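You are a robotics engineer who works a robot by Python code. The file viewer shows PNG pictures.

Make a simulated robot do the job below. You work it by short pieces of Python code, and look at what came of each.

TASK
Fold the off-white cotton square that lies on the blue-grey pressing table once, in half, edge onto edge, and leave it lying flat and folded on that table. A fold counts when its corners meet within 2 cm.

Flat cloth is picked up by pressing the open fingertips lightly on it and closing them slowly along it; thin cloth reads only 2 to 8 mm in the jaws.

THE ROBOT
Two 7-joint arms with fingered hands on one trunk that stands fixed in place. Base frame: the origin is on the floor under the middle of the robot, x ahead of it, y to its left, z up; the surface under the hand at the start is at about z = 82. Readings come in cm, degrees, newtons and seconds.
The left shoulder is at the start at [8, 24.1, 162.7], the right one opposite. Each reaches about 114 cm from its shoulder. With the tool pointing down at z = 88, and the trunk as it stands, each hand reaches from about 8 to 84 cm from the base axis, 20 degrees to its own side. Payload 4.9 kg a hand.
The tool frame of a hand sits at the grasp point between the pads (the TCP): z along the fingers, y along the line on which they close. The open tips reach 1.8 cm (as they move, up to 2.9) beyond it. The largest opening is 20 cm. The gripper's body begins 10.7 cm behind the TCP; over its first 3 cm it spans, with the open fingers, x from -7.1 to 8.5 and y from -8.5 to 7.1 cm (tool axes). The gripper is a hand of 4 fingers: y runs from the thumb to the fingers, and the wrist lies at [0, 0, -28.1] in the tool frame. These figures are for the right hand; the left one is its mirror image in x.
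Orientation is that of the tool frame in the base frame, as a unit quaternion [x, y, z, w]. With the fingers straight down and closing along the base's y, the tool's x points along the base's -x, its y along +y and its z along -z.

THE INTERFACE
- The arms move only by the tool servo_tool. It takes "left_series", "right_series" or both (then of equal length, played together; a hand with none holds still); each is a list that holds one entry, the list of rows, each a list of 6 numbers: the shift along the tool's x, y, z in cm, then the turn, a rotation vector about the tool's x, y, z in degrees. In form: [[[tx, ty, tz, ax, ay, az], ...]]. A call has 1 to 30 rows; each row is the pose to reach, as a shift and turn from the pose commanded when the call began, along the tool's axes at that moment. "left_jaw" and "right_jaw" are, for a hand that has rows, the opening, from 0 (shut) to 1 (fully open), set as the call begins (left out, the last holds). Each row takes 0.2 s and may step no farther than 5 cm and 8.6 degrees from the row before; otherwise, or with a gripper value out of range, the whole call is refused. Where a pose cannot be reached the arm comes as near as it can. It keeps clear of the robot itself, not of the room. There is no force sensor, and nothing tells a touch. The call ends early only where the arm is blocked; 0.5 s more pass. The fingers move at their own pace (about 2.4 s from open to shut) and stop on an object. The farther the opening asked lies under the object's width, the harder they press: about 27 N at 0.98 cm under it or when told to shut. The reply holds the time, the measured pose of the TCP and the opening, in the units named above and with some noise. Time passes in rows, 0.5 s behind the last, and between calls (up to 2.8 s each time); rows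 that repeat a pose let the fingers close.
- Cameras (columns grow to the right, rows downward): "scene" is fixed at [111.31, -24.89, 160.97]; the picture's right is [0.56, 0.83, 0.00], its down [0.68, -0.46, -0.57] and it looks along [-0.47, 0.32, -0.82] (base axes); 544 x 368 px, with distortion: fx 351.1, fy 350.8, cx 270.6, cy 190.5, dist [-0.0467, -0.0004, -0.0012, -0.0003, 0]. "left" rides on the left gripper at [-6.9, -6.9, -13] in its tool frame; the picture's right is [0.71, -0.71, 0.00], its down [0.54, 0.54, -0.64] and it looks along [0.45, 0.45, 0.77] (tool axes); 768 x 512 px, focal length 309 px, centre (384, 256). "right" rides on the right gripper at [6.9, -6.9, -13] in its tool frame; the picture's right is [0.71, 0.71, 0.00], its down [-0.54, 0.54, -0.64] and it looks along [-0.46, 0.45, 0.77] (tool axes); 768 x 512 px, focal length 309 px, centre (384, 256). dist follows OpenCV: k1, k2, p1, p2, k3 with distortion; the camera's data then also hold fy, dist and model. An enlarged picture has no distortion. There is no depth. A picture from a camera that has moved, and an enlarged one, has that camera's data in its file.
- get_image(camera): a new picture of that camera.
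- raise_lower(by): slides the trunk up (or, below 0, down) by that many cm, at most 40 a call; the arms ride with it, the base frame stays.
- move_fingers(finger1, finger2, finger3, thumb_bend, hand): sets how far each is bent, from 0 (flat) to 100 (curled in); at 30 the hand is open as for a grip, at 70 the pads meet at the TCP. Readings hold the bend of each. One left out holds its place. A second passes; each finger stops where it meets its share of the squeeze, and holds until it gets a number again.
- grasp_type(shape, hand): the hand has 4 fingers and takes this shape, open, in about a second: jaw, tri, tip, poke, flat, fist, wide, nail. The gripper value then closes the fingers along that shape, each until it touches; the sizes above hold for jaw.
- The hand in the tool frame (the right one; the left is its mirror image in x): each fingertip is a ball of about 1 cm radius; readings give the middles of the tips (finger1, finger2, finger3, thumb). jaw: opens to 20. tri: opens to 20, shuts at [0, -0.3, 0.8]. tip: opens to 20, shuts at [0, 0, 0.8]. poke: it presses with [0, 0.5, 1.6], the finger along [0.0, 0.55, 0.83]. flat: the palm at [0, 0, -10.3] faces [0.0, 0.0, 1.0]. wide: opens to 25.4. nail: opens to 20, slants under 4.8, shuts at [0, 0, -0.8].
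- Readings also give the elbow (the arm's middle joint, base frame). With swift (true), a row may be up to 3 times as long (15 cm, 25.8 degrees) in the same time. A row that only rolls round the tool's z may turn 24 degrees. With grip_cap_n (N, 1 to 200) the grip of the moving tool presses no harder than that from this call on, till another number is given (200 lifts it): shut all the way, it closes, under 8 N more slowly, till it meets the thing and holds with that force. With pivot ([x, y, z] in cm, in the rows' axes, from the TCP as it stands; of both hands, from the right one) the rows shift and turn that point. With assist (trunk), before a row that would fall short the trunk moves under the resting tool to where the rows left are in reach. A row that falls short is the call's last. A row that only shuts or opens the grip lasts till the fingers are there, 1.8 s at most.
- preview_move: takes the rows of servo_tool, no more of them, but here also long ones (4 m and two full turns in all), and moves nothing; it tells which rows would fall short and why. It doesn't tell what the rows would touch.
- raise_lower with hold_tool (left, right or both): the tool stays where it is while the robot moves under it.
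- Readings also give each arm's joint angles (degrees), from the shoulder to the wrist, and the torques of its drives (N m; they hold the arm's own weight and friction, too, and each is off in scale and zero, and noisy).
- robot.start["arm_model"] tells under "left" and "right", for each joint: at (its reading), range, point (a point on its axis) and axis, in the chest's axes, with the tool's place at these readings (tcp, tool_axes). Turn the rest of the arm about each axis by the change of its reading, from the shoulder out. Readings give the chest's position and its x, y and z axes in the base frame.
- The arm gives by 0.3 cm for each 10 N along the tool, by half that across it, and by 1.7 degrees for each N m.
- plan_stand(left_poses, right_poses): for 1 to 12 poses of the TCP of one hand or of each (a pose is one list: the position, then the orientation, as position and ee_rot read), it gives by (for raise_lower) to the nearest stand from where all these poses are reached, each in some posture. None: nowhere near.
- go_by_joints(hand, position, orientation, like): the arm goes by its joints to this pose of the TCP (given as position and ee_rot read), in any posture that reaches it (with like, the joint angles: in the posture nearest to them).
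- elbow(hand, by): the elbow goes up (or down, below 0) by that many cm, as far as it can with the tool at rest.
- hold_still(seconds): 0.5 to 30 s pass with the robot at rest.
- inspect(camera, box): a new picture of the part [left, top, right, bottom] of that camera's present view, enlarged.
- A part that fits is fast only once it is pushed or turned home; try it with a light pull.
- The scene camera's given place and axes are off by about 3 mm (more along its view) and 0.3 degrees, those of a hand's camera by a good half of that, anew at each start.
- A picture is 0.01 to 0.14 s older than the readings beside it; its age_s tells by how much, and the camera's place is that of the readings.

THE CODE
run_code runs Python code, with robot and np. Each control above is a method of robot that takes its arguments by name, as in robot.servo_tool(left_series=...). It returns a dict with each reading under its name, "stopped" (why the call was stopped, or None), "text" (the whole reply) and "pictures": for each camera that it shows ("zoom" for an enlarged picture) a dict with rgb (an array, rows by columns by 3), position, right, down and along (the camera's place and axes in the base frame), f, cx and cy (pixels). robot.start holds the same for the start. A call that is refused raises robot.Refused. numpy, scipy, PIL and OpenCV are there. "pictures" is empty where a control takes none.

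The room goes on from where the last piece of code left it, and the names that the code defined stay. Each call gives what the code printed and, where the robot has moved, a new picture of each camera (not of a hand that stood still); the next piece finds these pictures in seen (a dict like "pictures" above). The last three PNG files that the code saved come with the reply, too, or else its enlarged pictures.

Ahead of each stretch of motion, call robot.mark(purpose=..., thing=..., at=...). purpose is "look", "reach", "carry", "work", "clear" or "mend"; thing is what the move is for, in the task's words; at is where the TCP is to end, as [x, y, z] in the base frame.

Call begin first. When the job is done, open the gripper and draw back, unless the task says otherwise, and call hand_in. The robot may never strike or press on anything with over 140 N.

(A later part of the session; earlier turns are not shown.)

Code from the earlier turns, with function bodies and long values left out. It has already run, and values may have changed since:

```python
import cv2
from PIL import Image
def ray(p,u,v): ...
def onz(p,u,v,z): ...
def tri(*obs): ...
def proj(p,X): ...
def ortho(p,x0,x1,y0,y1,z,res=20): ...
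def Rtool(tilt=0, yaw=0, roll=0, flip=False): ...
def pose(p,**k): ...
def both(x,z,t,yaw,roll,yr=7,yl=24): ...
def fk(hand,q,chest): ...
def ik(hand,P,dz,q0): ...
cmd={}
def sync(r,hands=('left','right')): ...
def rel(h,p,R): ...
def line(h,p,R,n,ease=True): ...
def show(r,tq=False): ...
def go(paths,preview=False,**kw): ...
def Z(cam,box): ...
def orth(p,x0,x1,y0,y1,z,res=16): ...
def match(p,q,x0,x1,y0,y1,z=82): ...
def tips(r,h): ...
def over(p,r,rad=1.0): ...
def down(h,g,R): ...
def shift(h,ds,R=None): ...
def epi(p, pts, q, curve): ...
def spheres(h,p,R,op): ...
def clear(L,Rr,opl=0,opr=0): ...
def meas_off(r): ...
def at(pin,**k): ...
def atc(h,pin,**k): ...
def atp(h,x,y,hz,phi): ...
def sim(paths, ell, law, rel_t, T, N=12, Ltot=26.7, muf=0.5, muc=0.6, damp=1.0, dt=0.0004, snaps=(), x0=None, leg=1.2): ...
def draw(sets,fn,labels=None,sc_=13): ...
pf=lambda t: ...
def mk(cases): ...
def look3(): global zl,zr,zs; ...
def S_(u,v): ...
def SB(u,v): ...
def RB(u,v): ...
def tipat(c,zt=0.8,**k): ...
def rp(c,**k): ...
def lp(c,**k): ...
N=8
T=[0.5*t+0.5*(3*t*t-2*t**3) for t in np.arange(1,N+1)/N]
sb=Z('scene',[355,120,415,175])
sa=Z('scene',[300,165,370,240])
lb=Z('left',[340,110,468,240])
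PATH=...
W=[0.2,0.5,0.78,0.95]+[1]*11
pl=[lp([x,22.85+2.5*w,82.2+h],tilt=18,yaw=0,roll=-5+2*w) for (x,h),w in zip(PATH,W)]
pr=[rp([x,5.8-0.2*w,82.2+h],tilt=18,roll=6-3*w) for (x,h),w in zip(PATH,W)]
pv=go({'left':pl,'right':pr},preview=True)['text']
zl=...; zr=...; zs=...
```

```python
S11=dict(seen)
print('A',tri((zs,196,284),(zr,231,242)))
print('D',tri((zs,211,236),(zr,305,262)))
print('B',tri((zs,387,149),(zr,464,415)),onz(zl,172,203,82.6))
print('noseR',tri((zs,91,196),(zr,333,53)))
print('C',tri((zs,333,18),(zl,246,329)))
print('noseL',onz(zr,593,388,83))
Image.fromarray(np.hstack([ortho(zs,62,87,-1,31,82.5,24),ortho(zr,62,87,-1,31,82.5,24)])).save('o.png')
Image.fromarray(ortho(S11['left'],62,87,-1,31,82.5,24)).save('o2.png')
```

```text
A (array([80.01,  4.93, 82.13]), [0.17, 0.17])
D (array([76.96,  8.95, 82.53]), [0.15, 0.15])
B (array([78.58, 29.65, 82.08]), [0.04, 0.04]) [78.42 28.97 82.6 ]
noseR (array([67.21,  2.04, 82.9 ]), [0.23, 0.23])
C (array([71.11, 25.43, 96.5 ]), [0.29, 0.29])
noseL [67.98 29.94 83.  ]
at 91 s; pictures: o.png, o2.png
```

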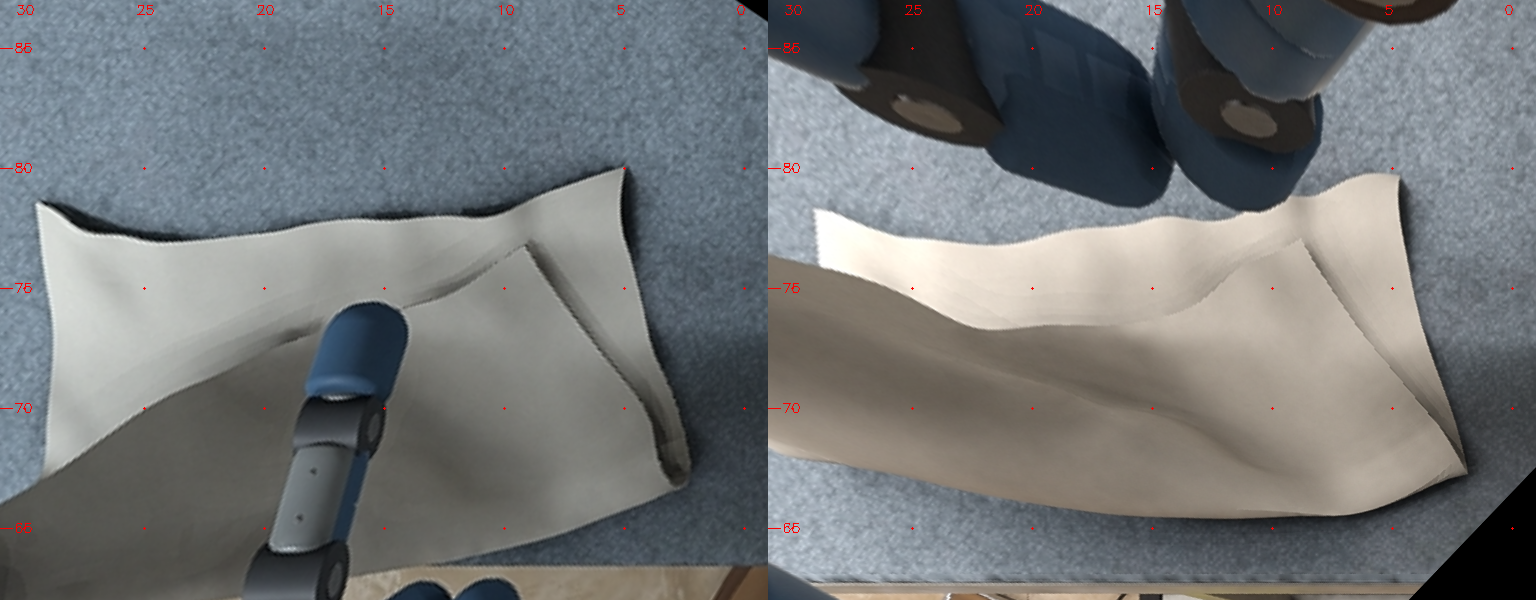

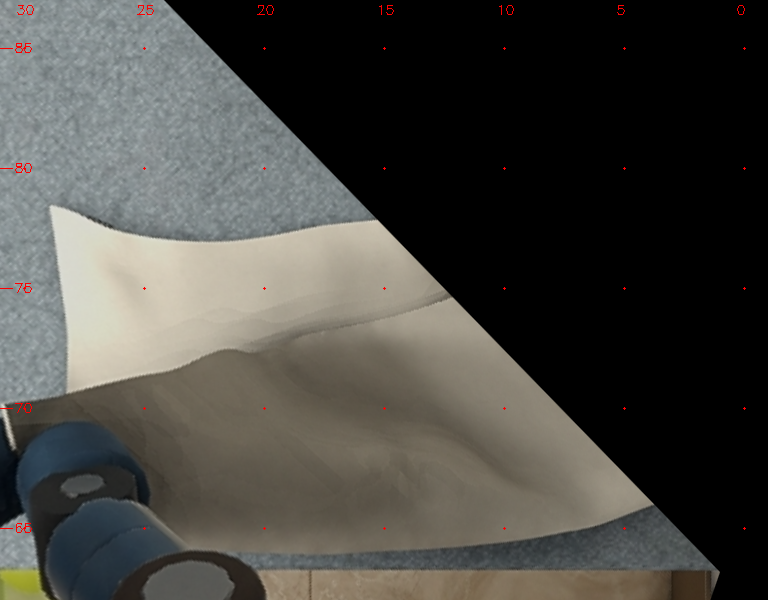

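```python
PATH=[(69.0,25.6,12.2,17),(68.5,26.2,11,16),(68.2,26.8,9.8,14),(68.5,27.2,9,12),(69.6,27.4,8.4,10),(71.3,27.5,7.5,8),(73.1,27.5,6.1,6),(74.7,27.5,4.5,4),(75.7,27.5,3.3,3),(76.1,27.5,2.7,2)]
pl=[lp([x,y,82.2+h],tilt=t,roll=-3-12*(i+1)/10) for i,(x,y,h,t) in enumerate(PATH)]
pRh,RRh=tipat([73.5,7.5,90.5],tilt=6,roll=12)
pr=line('right',pRh,RRh,10)
print([clear(l,q,0,1) for l,q in zip(pl,pr)])
pv=go({'left':pl,'right':pr},preview=True)['text'];print(pv)
if pv.startswith('every row'):
    robot.mark(purpose='work',thing='off-white cotton square, lay the held corner onto the corner below',at=list(map(float,pl[-1][0])))
    r=go({'left':pl,'right':pr},right_jaw=0.07)
    show(r,True);print(tips(r,'left'),tips(r,'right'))
    zs=Z('scene',[250,140,390,250]);zr=Z('right',[230,0,620,340]);zl=Z('left',[280,100,560,320])
```

```text
[5.31, 6.16, 7.07, 7.64, 7.85, 8.03, 8.42, 9.05, 9.55, 9.83]
every row is in reach
left fingertips at the last pose, as now bent (base frame): [[87.7, 27.8, 85.5], [76.1, 28.1, 84.6], [64.6, 27.6, 84.7], [76.1, 26.8, 85.2]]
right fingertips at the last pose, as now bent (base frame): [[59.4, 7.4, 90.8], [73.7, 8.0, 90.7], [87.6, 6.9, 93.7], [73.7, 6.3, 90.2]]
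t 93.6 stopped None
left [76.17, 27.92, 85.84] err [0.1  0.09 0.1 ] [ 0.17 -0.11 -0.25] gap 0.0 tips [[-11.62, 0.05, 0.7], [-0.07, 0.58, 1.08], [11.55, -0.06, 0.68], [0.02, -0.87, 0.77]] bend [26.0, 69.0, 26.0, 70.0]
   q [41.7, 42.3, -63.2, 67.3, 50.8, -84.1, 103.1] tq [-0.83, 28.48, 9.36, 11.21, 0.57, 0.23, -0.07]
right [73.63, 7.41, 91.29] err [0.21 0.08 0.01] [ 0.06 -0.01  0.17] gap 1.34 tips [[14.64, 0.05, -1.3], [-0.06, 1.76, 0.74], [-14.61, 0.02, -1.28], [0.02, -1.62, 0.84]] bend [0.0, 67.0, 0.0, 67.0]
   q [-34.9, 31.6, 20.1, 74.6, -0.6, -95.2, -73.0] tq [0.43, 27.97, -3.49, 9.89, 0.09, 0.33, -0.17]
[[87.81 27.84 85.57]
 [76.28 28.2  84.65]
 [64.65 27.63 84.79]
 [76.17 26.88 85.32]] [[58.93  7.46 91.06]
 [73.76  9.28 90.94]
 [88.03  6.89 94.04]
 [73.7   6.   90.13]]
at 94 s; pictures: scene, right, left, 238_zoom.png, 239_zoom.png, 240_zoom.png
```

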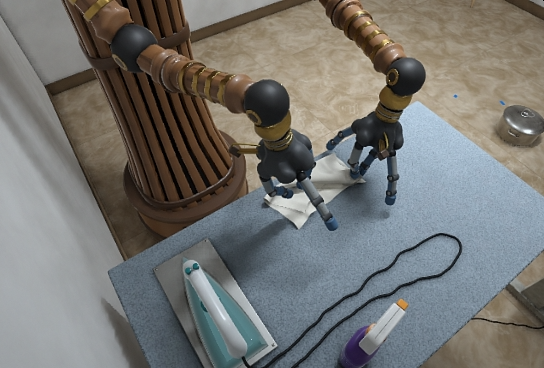

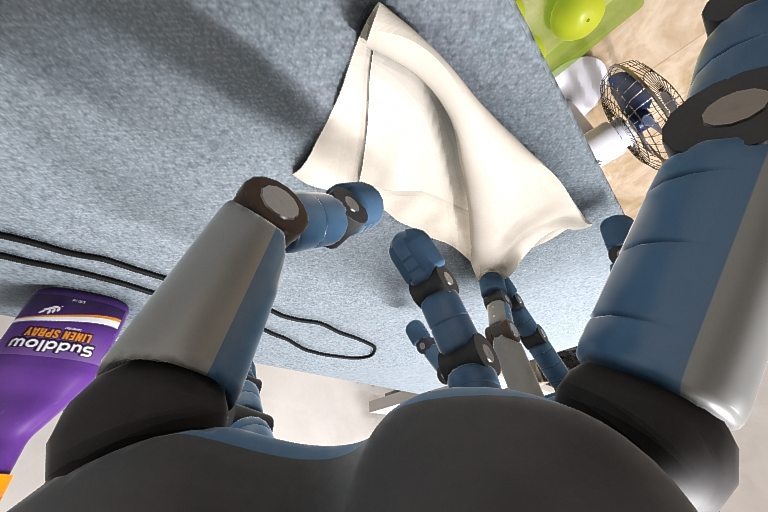

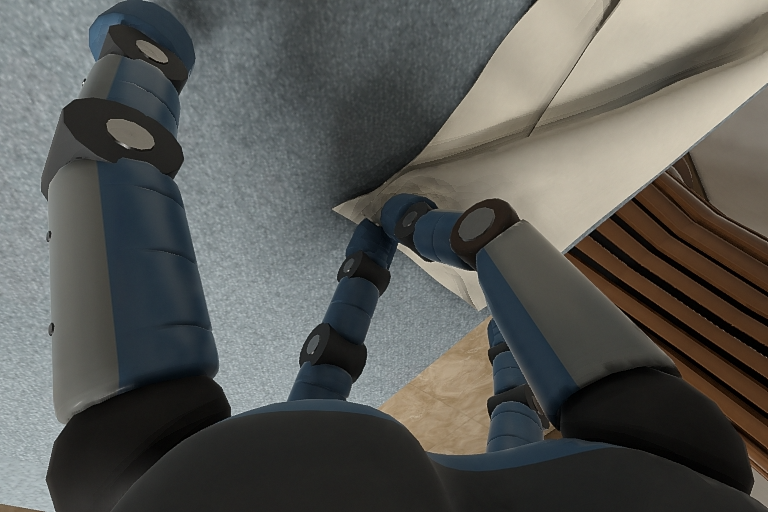

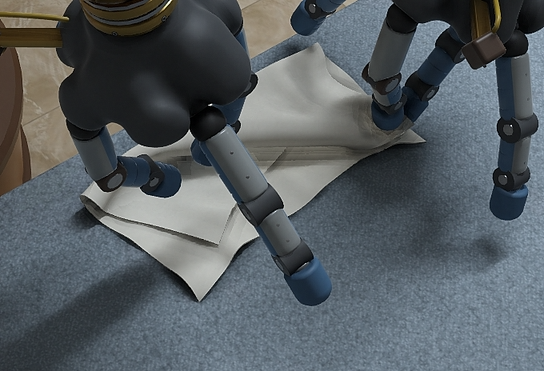

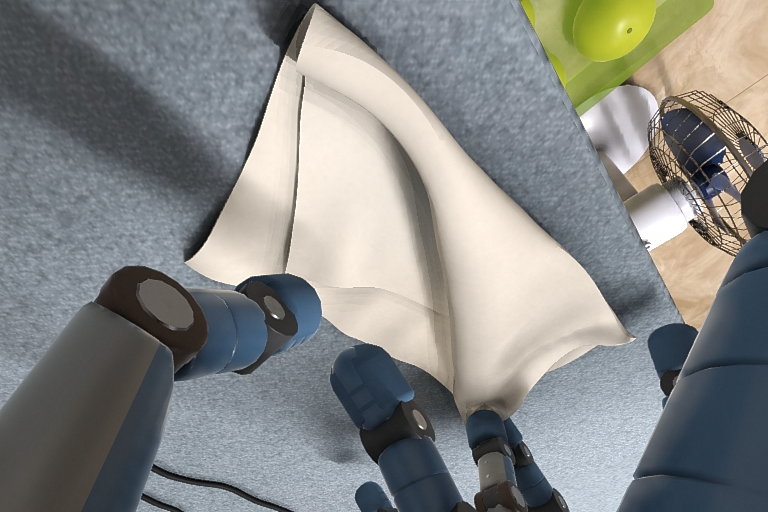

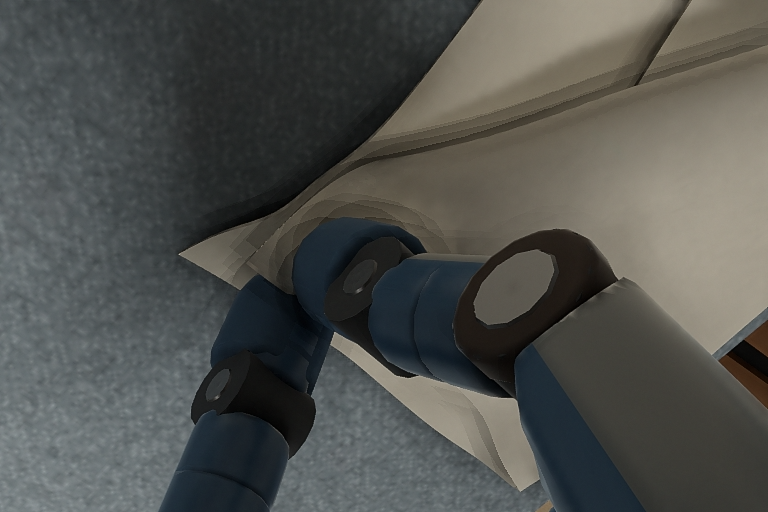

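```python
S12=dict(seen)
print('A',tri((zs,199,302),(zr,184,262)),'D',tri((zs,219,246),(zr,285,276)),onz(zs,219,246,82.45))
print('B',onz(zs,426,142,82.4),onz(zl,178,254,82.4))
print('C',tri((zs,413,122),(zl,250,259)))
print('noseL',tri((zs,318,42),(zr,633,340)),'noseR',tri((zs,80,193),(zr,316,3)))
Image.fromarray(np.hstack([ortho(zs,62,84,-1,33,82.6,24),ortho(zr,62,84,-1,33,82.6,24)])).save('o.png')
Image.fromarray(ortho(S12['left'],62,84,-1,33,82.6,24)).save('o2.png')
```

```text
A (array([79.98,  4.97, 82.11]), [0.14, 0.14]) D (array([77.05,  9.16, 82.44]), [0.08, 0.08]) [77.03  9.24 82.45]
B [78.68 29.56 82.4 ] [78.68 29.16 82.4 ]
C (array([78.41, 27.22, 86.51]), [0.06, 0.06])
noseL (array([65.76, 28.67, 83.18]), [0.05, 0.05]) noseR (array([67.68,  2.21, 84.04]), [0.26, 0.26])
at 94 s; pictures: o.png, o2.png
```

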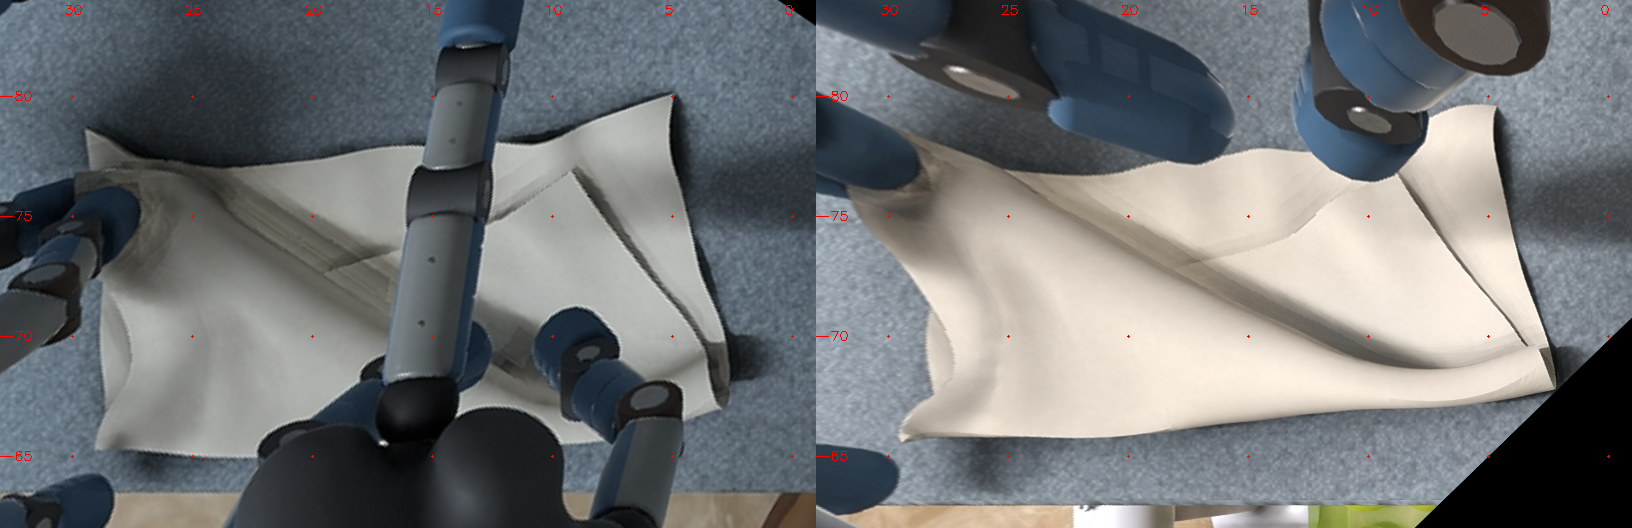

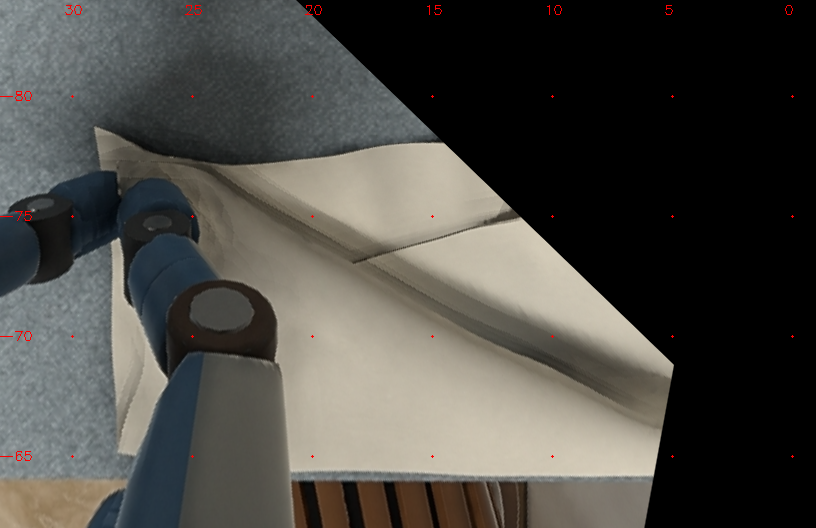

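```python
offR=np.array([0.2,0.08,0.0])
c0=np.array([74.2,11.75,83.17])
def rt(c,yaw):
    p,R=tipat(c,tilt=3,yaw=yaw);return (p-offR,R)
pR,RR=rt(c0,25)
pr=line('right',pR+[0,0,1.1],RR,5)+[(pR+[0,0,dz],RR) for dz in(0.55,0.2,0)]
print([clear(cmd['left'],q,0,3.4) for q in pr])
pv=go({'right':pr},preview=True)['text'];print(pv)
if pv.startswith('every row'):
    robot.mark(purpose='mend',thing='off-white cotton square, draw the dropped corner onto its mate',at=list(map(float,pR)))
    r=go({'right':pr},right_jaw=0.17)
    show(r,True);print(tips(r,'right'))
    zs=Z('scene',[250,140,390,250]);zr=Z('right',[230,0,620,340]);zl=Z('left',[400,0,768,240])
```

```text
[8.4, 7.0, 5.86, 5.32, 5.21, 5.26, 5.32, 5.36]
every row is in reach
right fingertips at the last pose, as now bent (base frame): [[60.9, 5.4, 84.5], [73.4, 13.2, 83.2], [87.2, 17.9, 86.0], [74.8, 10.2, 83.2]]
t 95.6 stopped None
left [76.15, 27.92, 85.86] err [0.08 0.09 0.12] [ 0.17 -0.1  -0.13] gap 0.0 tips [[-11.62, 0.05, 0.7], [-0.07, 0.58, 1.08], [11.55, -0.06, 0.68], [0.02, -0.87, 0.77]] bend [26.0, 69.0, 26.0, 70.0]
   q [41.7, 42.2, -63.3, 67.5, 50.6, -84.0, 103.2] tq [-1.99, 29.22, 9.38, 9.96, 0.7, 0.42, -0.1]
right [74.1, 11.76, 84.04] err [0.14 0.11 0.07] [-0.07 -0.07  0.07] gap 3.45 tips [[14.64, 0.05, -1.3], [0.09, 2.65, 0.71], [-14.61, 0.02, -1.28], [0.02, -2.6, 0.73]] bend [0.0, 63.0, 0.0, 63.0]
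   q [-32.9, 40.2, 9.7, 49.5, -6.4, -85.9, -89.5] tq [0.26, 29.43, -2.25, 8.52, -0.33, -0.07, -0.2]
[[60.77  5.58 84.56]
 [72.93 14.14 83.32]
 [87.24 17.93 86.09]
 [75.22  9.41 83.31]]
at 96 s; pictures: scene, right, 244_zoom.png, 245_zoom.png, 246_zoom.png
```

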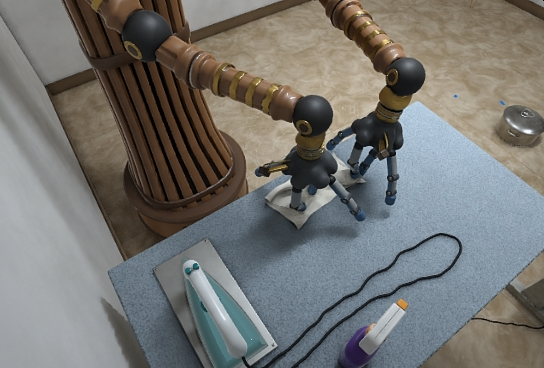

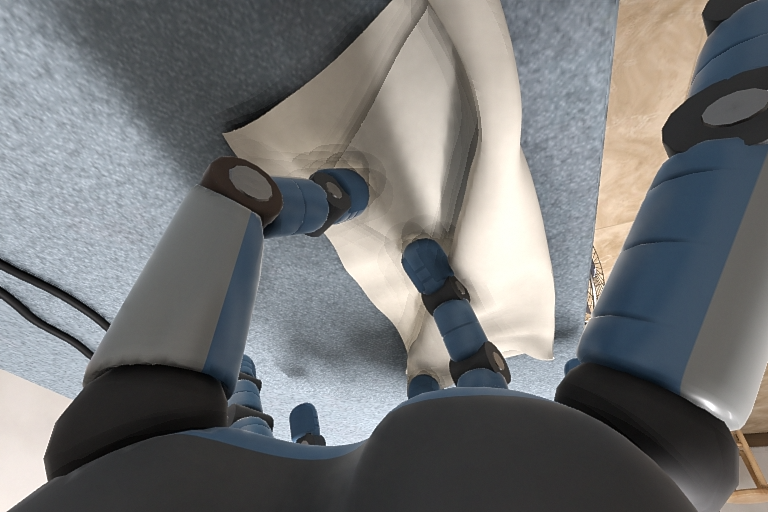

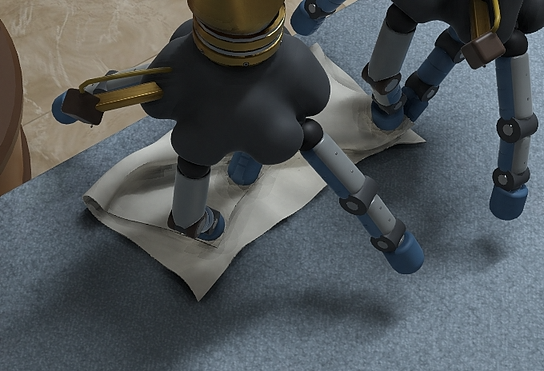

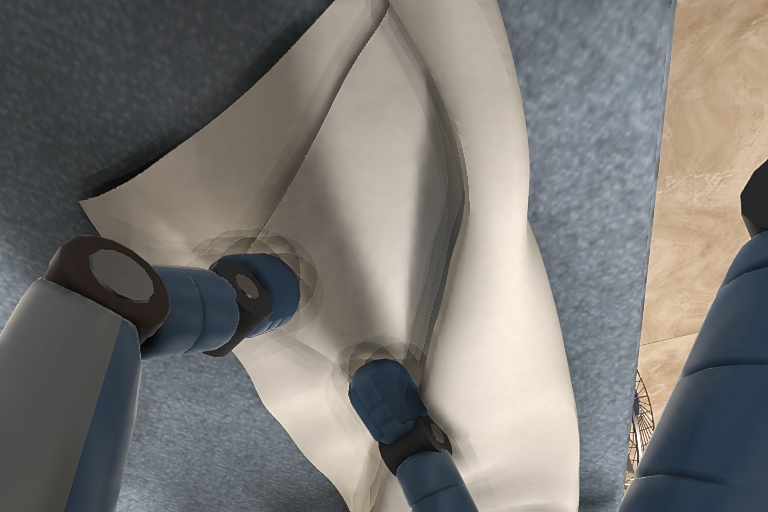

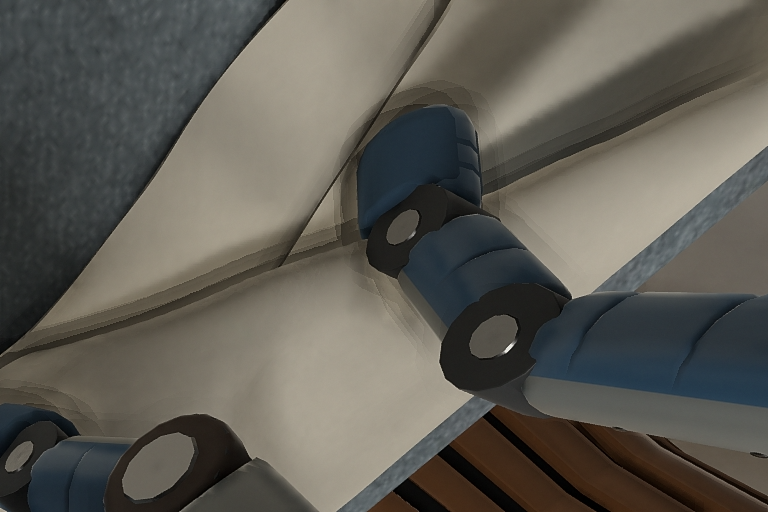

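```python
c1=np.array([78.35,8.6,83.1])
def arc(t):
    c=c0+(c1-c0)*t+np.array([0.6,0.8,0])*0.45*4*t*(1-t)
    c[2]=83.1
    return rt(c,25-24*t)
robot.mark(purpose='work',thing='off-white cotton square, draw the dropped corner onto its mate',at=list(map(float,arc(1)[0])))
r=go({'right':[arc(t) for t in(0.04,0.14,0.26,0.38,0.48)]})
show(r,True);print(tips(r,'right'))
zs=Z('scene',[250,140,390,250]);zr=Z('right',[200,0,620,340]);zl=Z('left',[400,0,768,240])
```

```text
t 97.3 stopped None
left [76.17, 27.9, 85.87] err [0.1  0.07 0.13] [ 0.17 -0.1  -0.13] gap 0.0 tips [[-11.62, 0.05, 0.7], [-0.07, 0.58, 1.08], [11.55, -0.06, 0.68], [0.02, -0.87, 0.77]] bend [26.0, 69.0, 26.0, 70.0]
   q [41.7, 42.3, -63.3, 67.5, 50.6, -84.0, 103.2] tq [-0.42, 28.91, 9.46, 10.71, 0.72, 0.24, -0.09]
right [76.43, 10.59, 84.12] err [0.21 0.08 0.22] [-0.27  0.2   0.18] gap 3.39 tips [[14.64, 0.05, -1.3], [-0.12, 2.59, 0.7], [-14.61, 0.02, -1.28], [0.02, -2.6, 0.73]] bend [0.0, 63.0, 0.0, 63.0]
   q [-31.5, 44.2, 11.1, 42.3, -8.4, -83.2, -79.7] tq [1.83, 30.97, -2.45, 8.02, -1.08, 0.35, -0.18]
[[62.15  7.17 84.72]
 [75.97 13.14 83.42]
 [90.54 14.05 86.1 ]
 [77.06  8.06 83.4 ]]
at 98 s; pictures: scene, right, 249_zoom.png, 250_zoom.png, 251_zoom.png
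```

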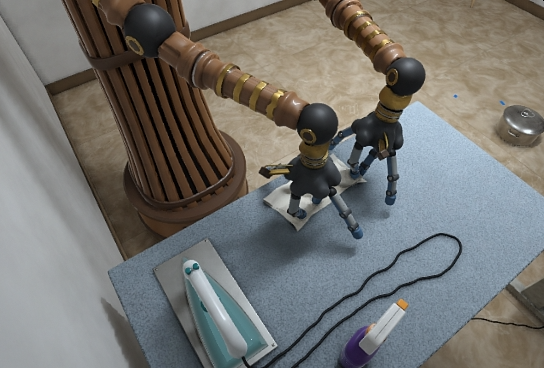

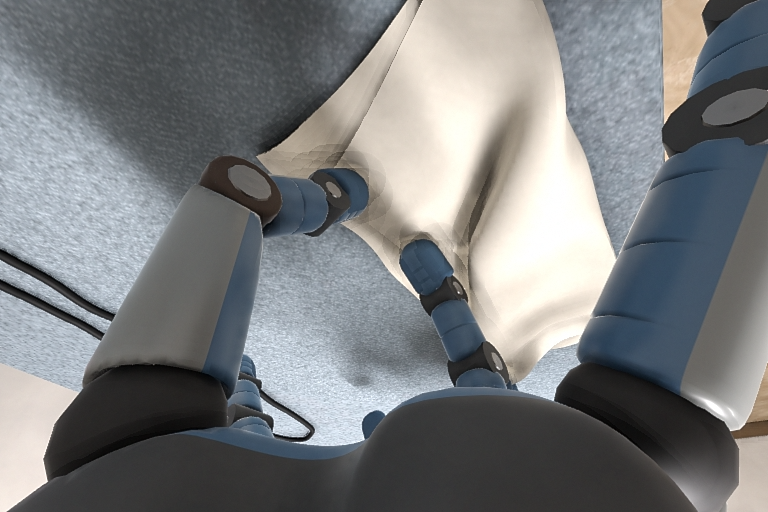

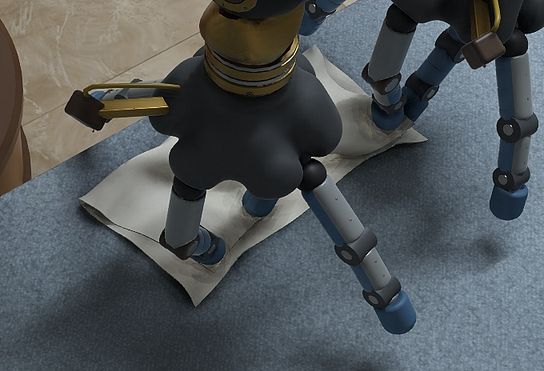

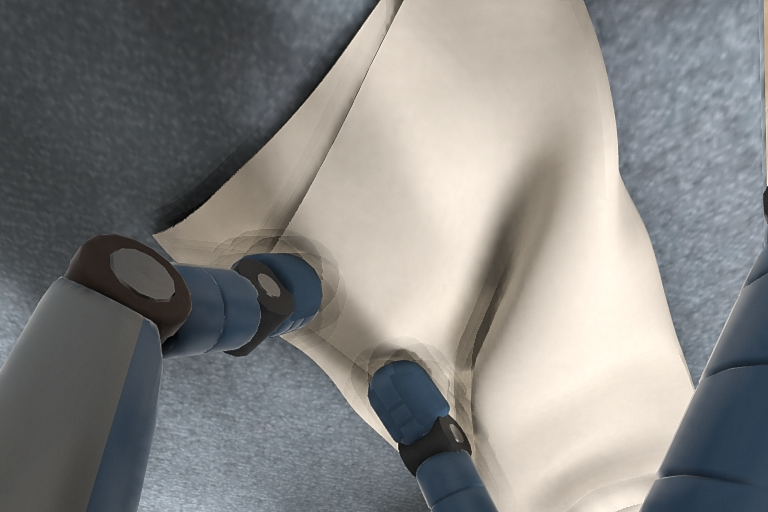

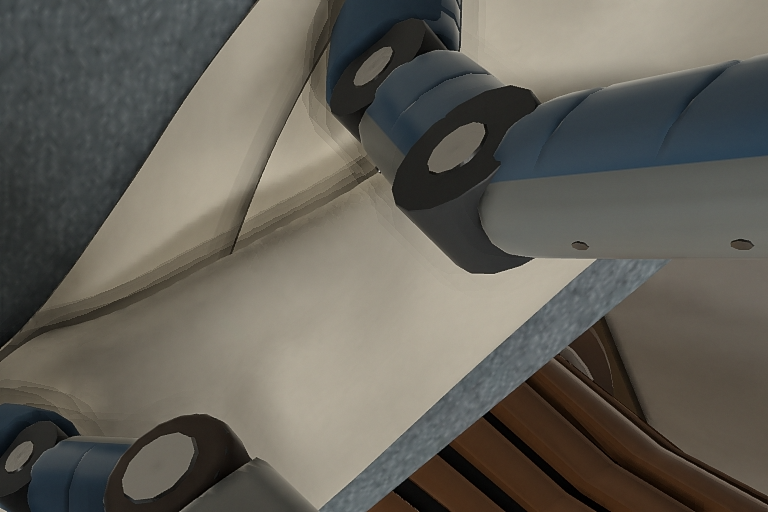

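```python
print('A',tri((zs,194,307),(zr,152,235)),onz(zs,194,307,82.15))
sa=Z('scene',[275,195,330,240])
Image.fromarray(np.hstack([ortho(sa,70,84,0,16,82.4,40),ortho(zr,70,84,0,16,82.4,40)])).save('o.png')
Image.fromarray(cv2.resize(sa['rgb'],None,fx=1.5,fy=1.5,interpolation=cv2.INTER_CUBIC)).save('o2.png')
```

```text
A (array([80.15,  4.36, 82.29]), [0.11, 0.11]) [80.11  4.54 82.15]
at 98 s; pictures: o.png, o2.png
```

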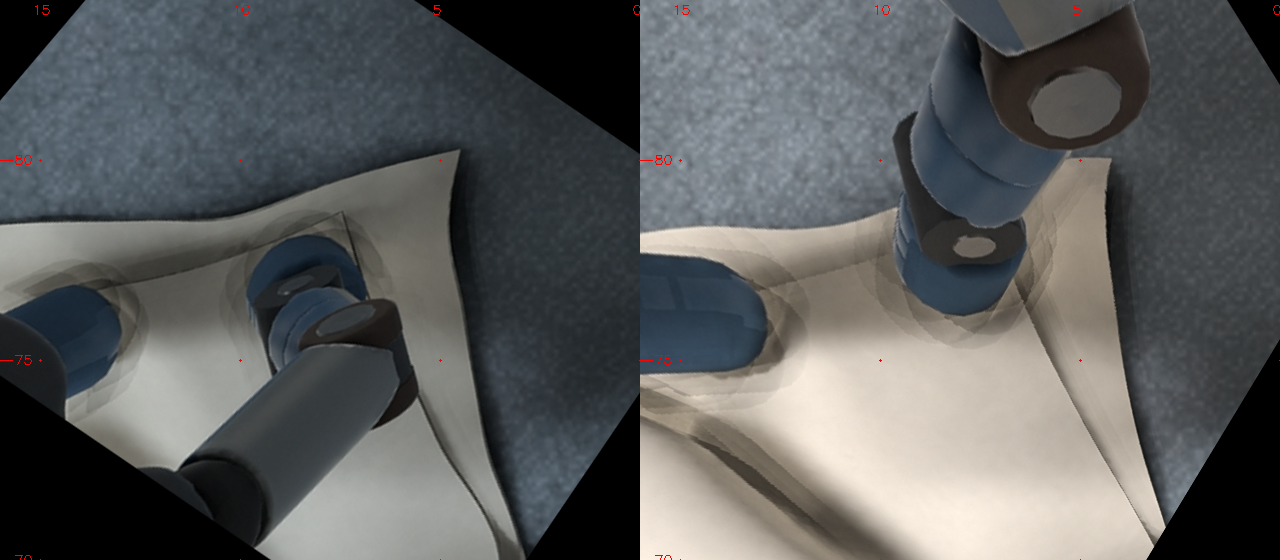

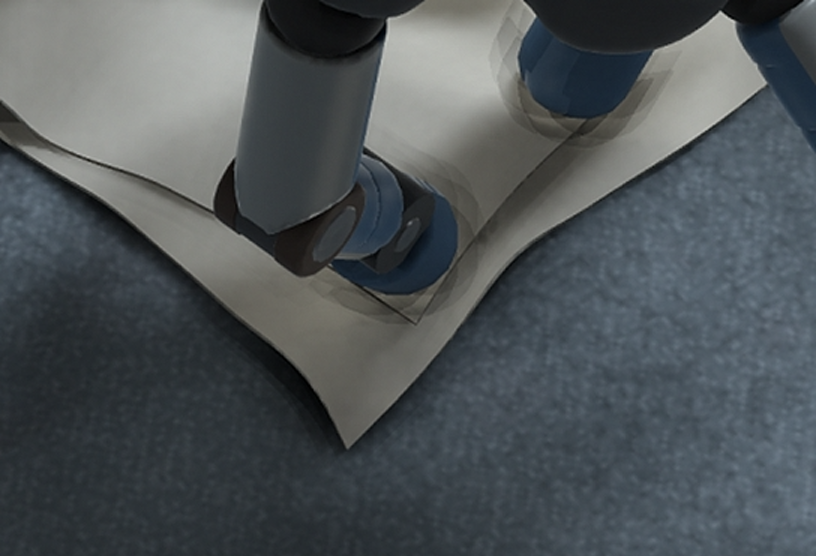

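```python
cA=np.array([76.46,10.6,83.12]);cB=np.array([78.6,7.65,83.1])
r=go({'right':[rt(cA+(cB-cA)*t,13.5-10*t) for t in(0.12,0.34,0.58,0.82,1)]})
show(r,True);print(tips(r,'right'))
zs=Z('scene',[250,140,390,250]);zr=Z('right',[200,0,620,340]);zl=Z('left',[300,0,768,320]);sa=Z('scene',[275,195,330,240])
Image.fromarray(np.hstack([ortho(zs,62,84,-1,33,82.6,24),ortho(zr,62,84,-1,33,82.6,24)])).save('o.png')
Image.fromarray(cv2.resize(sa['rgb'],None,fx=1.5,fy=1.5,interpolation=cv2.INTER_CUBIC)).save('o2.png');Image.fromarray(zl['rgb']).save('o3.png')
```

```text
t 99.1 stopped None
left [76.17, 27.9, 85.86] err [0.1  0.07 0.12] [ 0.17 -0.1  -0.13] gap 0.0 tips [[-11.62, 0.05, 0.7], [-0.07, 0.58, 1.08], [11.55, -0.06, 0.68], [0.02, -0.87, 0.77]] bend [26.0, 69.0, 26.0, 70.0]
   q [41.7, 42.3, -63.3, 67.5, 50.6, -84.0, 103.2] tq [-0.88, 29.07, 8.97, 10.88, 0.59, 0.22, -0.08]
right [78.7, 7.83, 84.21] err [0.34 0.26 0.31] [0.01 0.02 0.28] gap 3.36 tips [[14.64, 0.05, -1.3], [0.06, 2.71, 0.81], [-14.61, 0.02, -1.28], [0.0, -2.76, 0.77]] bend [0.0, 63.0, 0.0, 63.0]
   q [-29.1, 45.8, 12.4, 39.5, -9.7, -81.7, -72.6] tq [2.72, 29.85, -2.61, 7.71, -1.7, -0.02, -0.17]
[[64.04  6.91 84.75]
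 [78.5  10.53 83.4 ]
 [93.19  8.81 86.25]
 [78.92  5.08 83.44]]
at 99 s; pictures: scene, right, o.png, o2.png, o3.png
```

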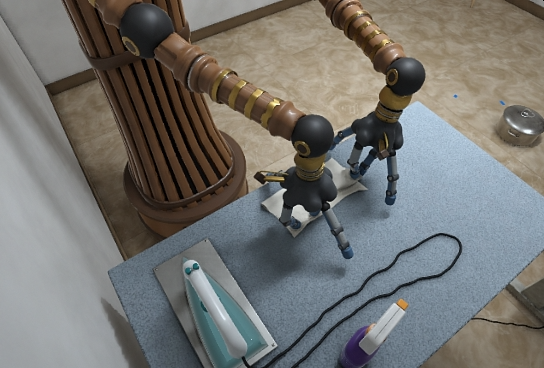

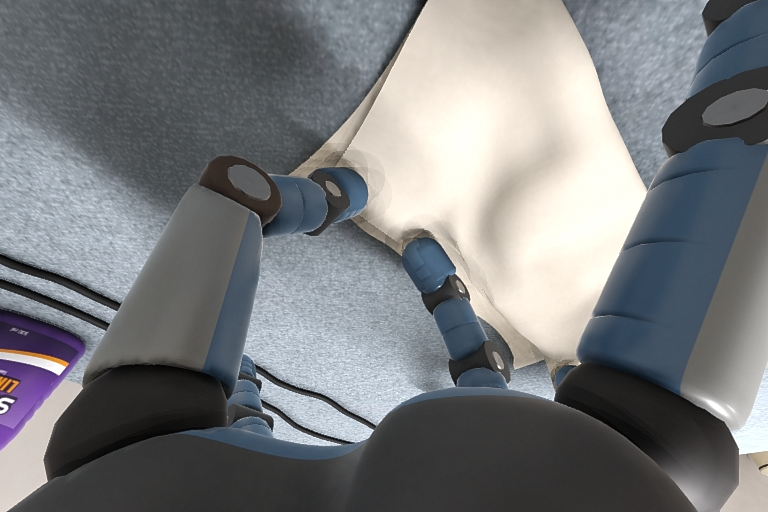

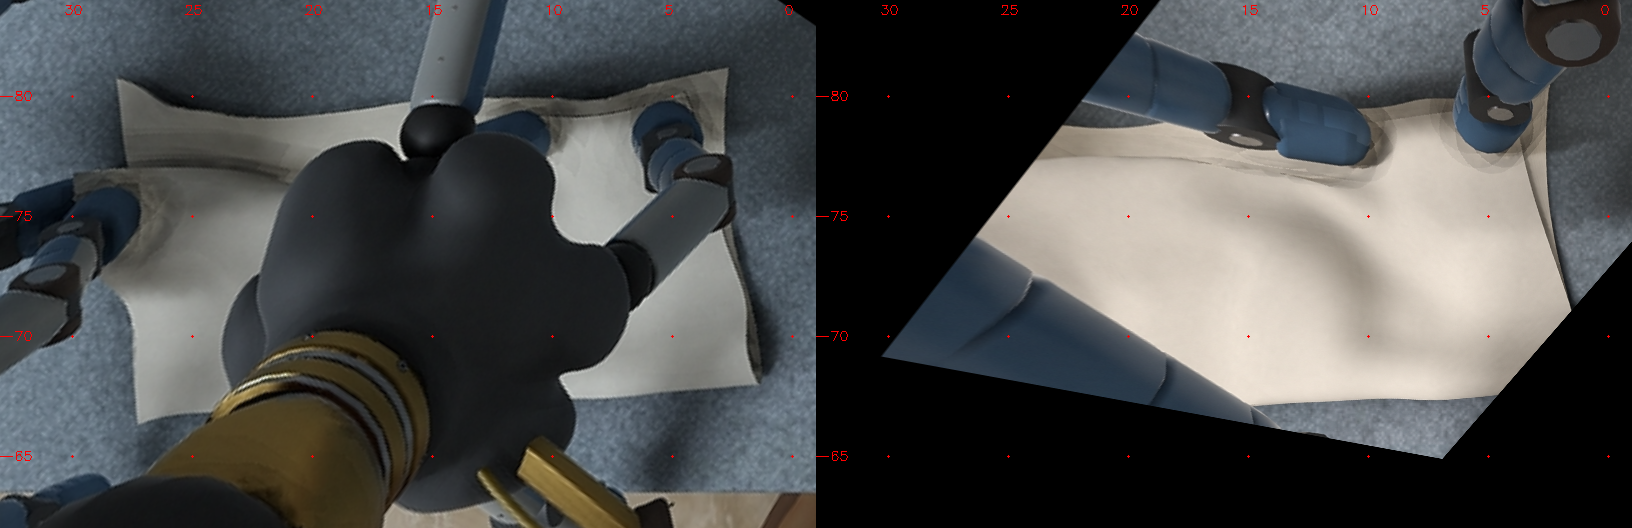

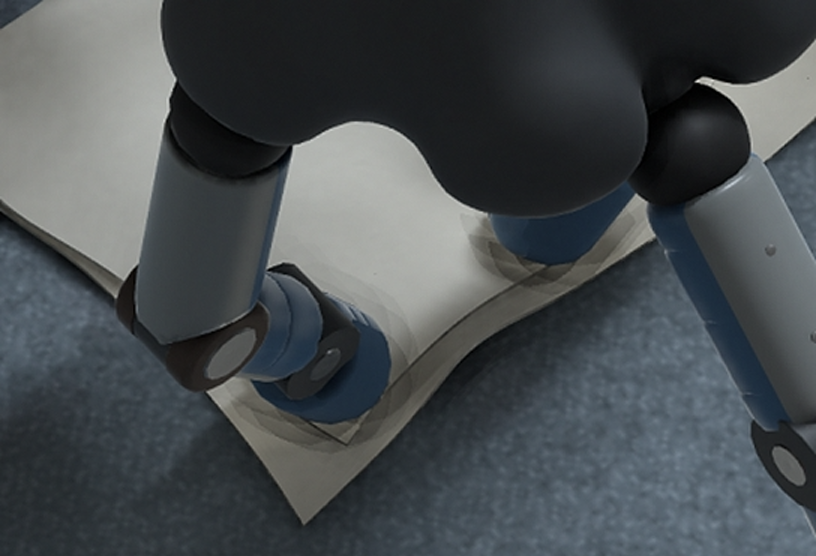

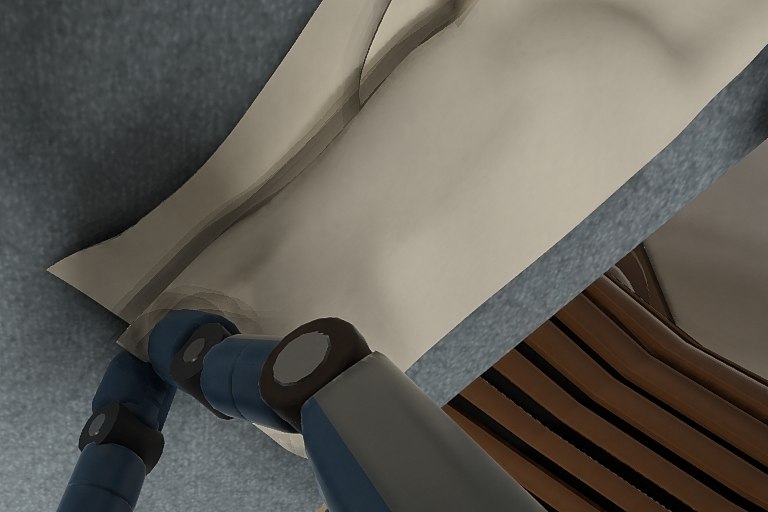

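```python
PATH=[(76.2,27.45,3.3,4),(76.4,27.3,4.4,7),(76.6,27.05,5.6,10),(76.7,26.8,6.5,13)]
pl=[lp([x,y,82.2+h],tilt=t,roll=-15-1.5*(i+1)) for i,(x,y,h,t) in enumerate(PATH)]
print([clear(l,cmd['right'],0,3.4) for l in pl])
robot.mark(purpose='mend',thing='off-white cotton square, free the rolled-under edge',at=list(map(float,pl[-1][0])))
r=go({'left':pl})
show(r,True);print(tips(r,'left'))
zs=Z('scene',[290,140,390,230]);zr=Z('right',[400,180,620,410]);zl=Z('left',[280,0,768,320])
```

```text
[7.43, 7.7, 7.86, 7.63]
t 100.5 stopped None
left [76.73, 27.25, 89.43] err [ 0.23  0.04 -0.05] [0.1  0.07 0.16] gap 0.0 tips [[-11.62, 0.05, 0.7], [-0.07, 0.58, 1.08], [11.55, -0.06, 0.68], [0.02, -0.87, 0.77]] bend [26.0, 69.0, 26.0, 70.0]
   q [49.8, 36.3, -62.5, 79.7, 49.2, -79.8, 103.7] tq [-1.72, 25.26, 9.64, 11.18, 0.77, 0.85, -0.07]
right [78.64, 7.88, 84.14] err [0.28 0.31 0.24] [-0.33  0.01  0.28] gap 3.5 tips [[14.64, 0.05, -1.3], [-0.09, 2.54, 0.78], [-14.61, 0.02, -1.28], [0.0, -2.76, 0.77]] bend [0.0, 64.0, 0.0, 63.0]
   q [-29.0, 46.0, 12.3, 38.9, -10.0, -81.3, -72.3] tq [1.54, 30.39, -2.08, 8.15, -0.72, 0.09, -0.26]
[[88.21 28.02 91.2 ]
 [77.04 27.42 88.25]
 [65.63 26.   86.42]
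 [76.89 26.17 89.04]]
at 101 s; pictures: scene, left, 261_zoom.png, 262_zoom.png, 263_zoom.png
```

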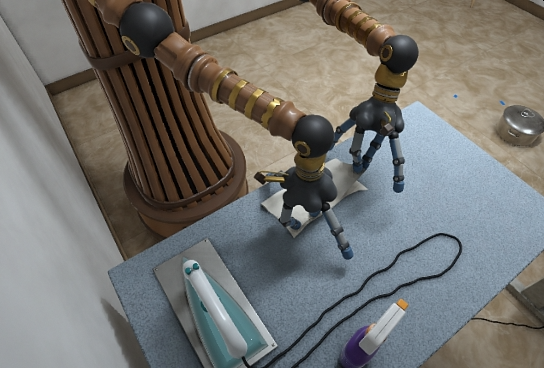

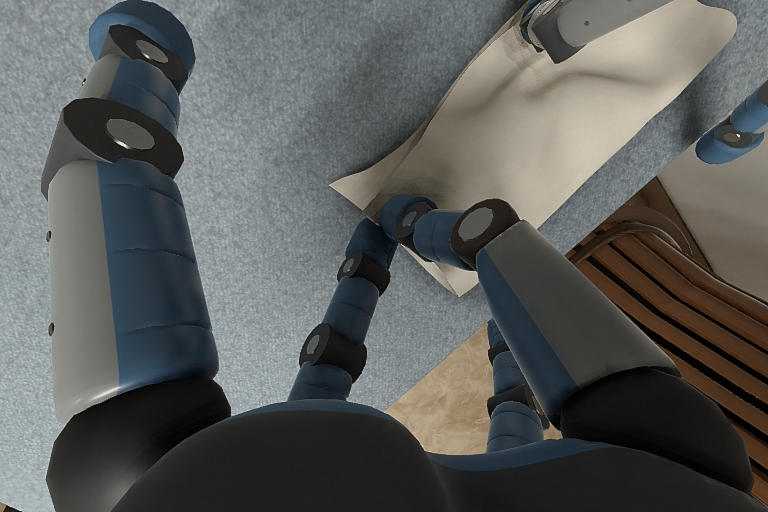

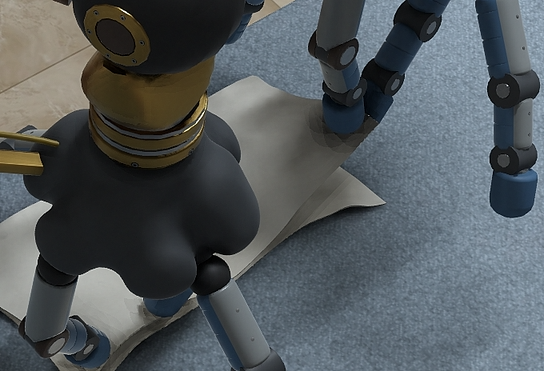

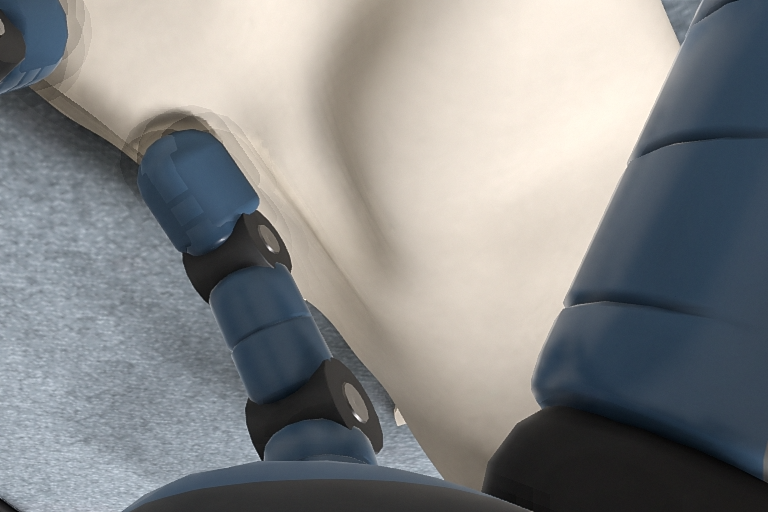

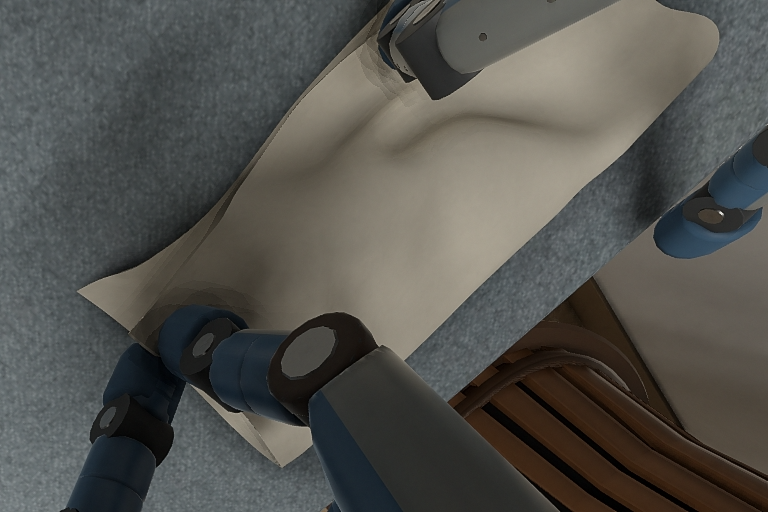

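```python
print('B',onz(zs,386,203,82.4),onz(zl,77,292,82.4),'C',tri((zs,378,122),(zl,128,333)))
PATH=[(76.9,26.75,6.0,11,-20),(77.4,26.6,4.9,7,-17),(77.9,26.45,3.7,3,-13),(78.25,26.35,2.6,0,-9),(78.45,26.3,1.8,-1,-6),(78.5,26.3,1.35,-1,-4),(78.5,26.3,1.05,-1,-3)]
pl=[lp([x,y,82.2+h],tilt=t,roll=ro) for x,y,h,t,ro in PATH]
print([clear(l,cmd['right'],0,3.4) for l in pl])
pv=go({'left':pl},preview=True)['text'];print(pv)
if pv.startswith('every row'):
    robot.mark(purpose='work',thing='off-white cotton square, lay the held corner onto the corner below',at=list(map(float,pl[-1][0])))
    r=go({'left':pl})
    show(r,True);print(tips(r,'left'))
    zs=Z('scene',[290,140,390,230]);zr=Z('right',[400,180,620,410]);zl=Z('left',[260,0,768,320])
```

```text
B [80.75 28.27 82.4 ] [80.6  27.75 82.4 ] C (array([78.76, 26.91, 90.09]), [0.14, 0.14])
[7.51, 6.87, 5.94, 5.12, 4.53, 4.23, 4.08]
every row is in reach
left fingertips at the last pose, as now bent (base frame): [[90.1, 26.5, 83.3], [78.5, 27.1, 83.0], [67.0, 26.5, 83.6], [78.5, 25.6, 83.4]]
t 102.3 stopped None
left [78.65, 26.51, 84.33] err [0.13 0.06 0.19] [-0.09 -0.08  0.14] gap 0.0 tips [[-11.62, 0.05, 0.7], [-0.07, 0.58, 1.08], [11.55, -0.06, 0.68], [0.02, -0.87, 0.77]] bend [26.0, 69.0, 26.0, 70.0]
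   q [31.5, 47.3, -65.0, 58.1, 45.1, -84.1, 109.0] tq [-1.42, 30.79, 8.81, 8.66, 0.29, 0.37, -0.15]
right [78.67, 7.83, 84.19] err [0.31 0.26 0.29] [-0.1   0.02  0.17] gap 3.28 tips [[14.64, 0.05, -1.3], [0.07, 2.6, 0.82], [-14.61, 0.02, -1.28], [0.0, -2.76, 0.77]] bend [0.0, 63.0, 0.0, 63.0]
   q [-29.1, 45.8, 12.3, 39.3, -9.9, -81.5, -72.3] tq [0.51, 30.53, -2.45, 7.13, -0.21, -0.2, -0.25]
[[90.26 26.54 83.44]
 [78.7  27.03 83.22]
 [67.09 26.4  83.84]
 [78.62 25.6  83.61]]
at 103 s; pictures: scene, left, 267_zoom.png, 268_zoom.png, 269_zoom.png
```

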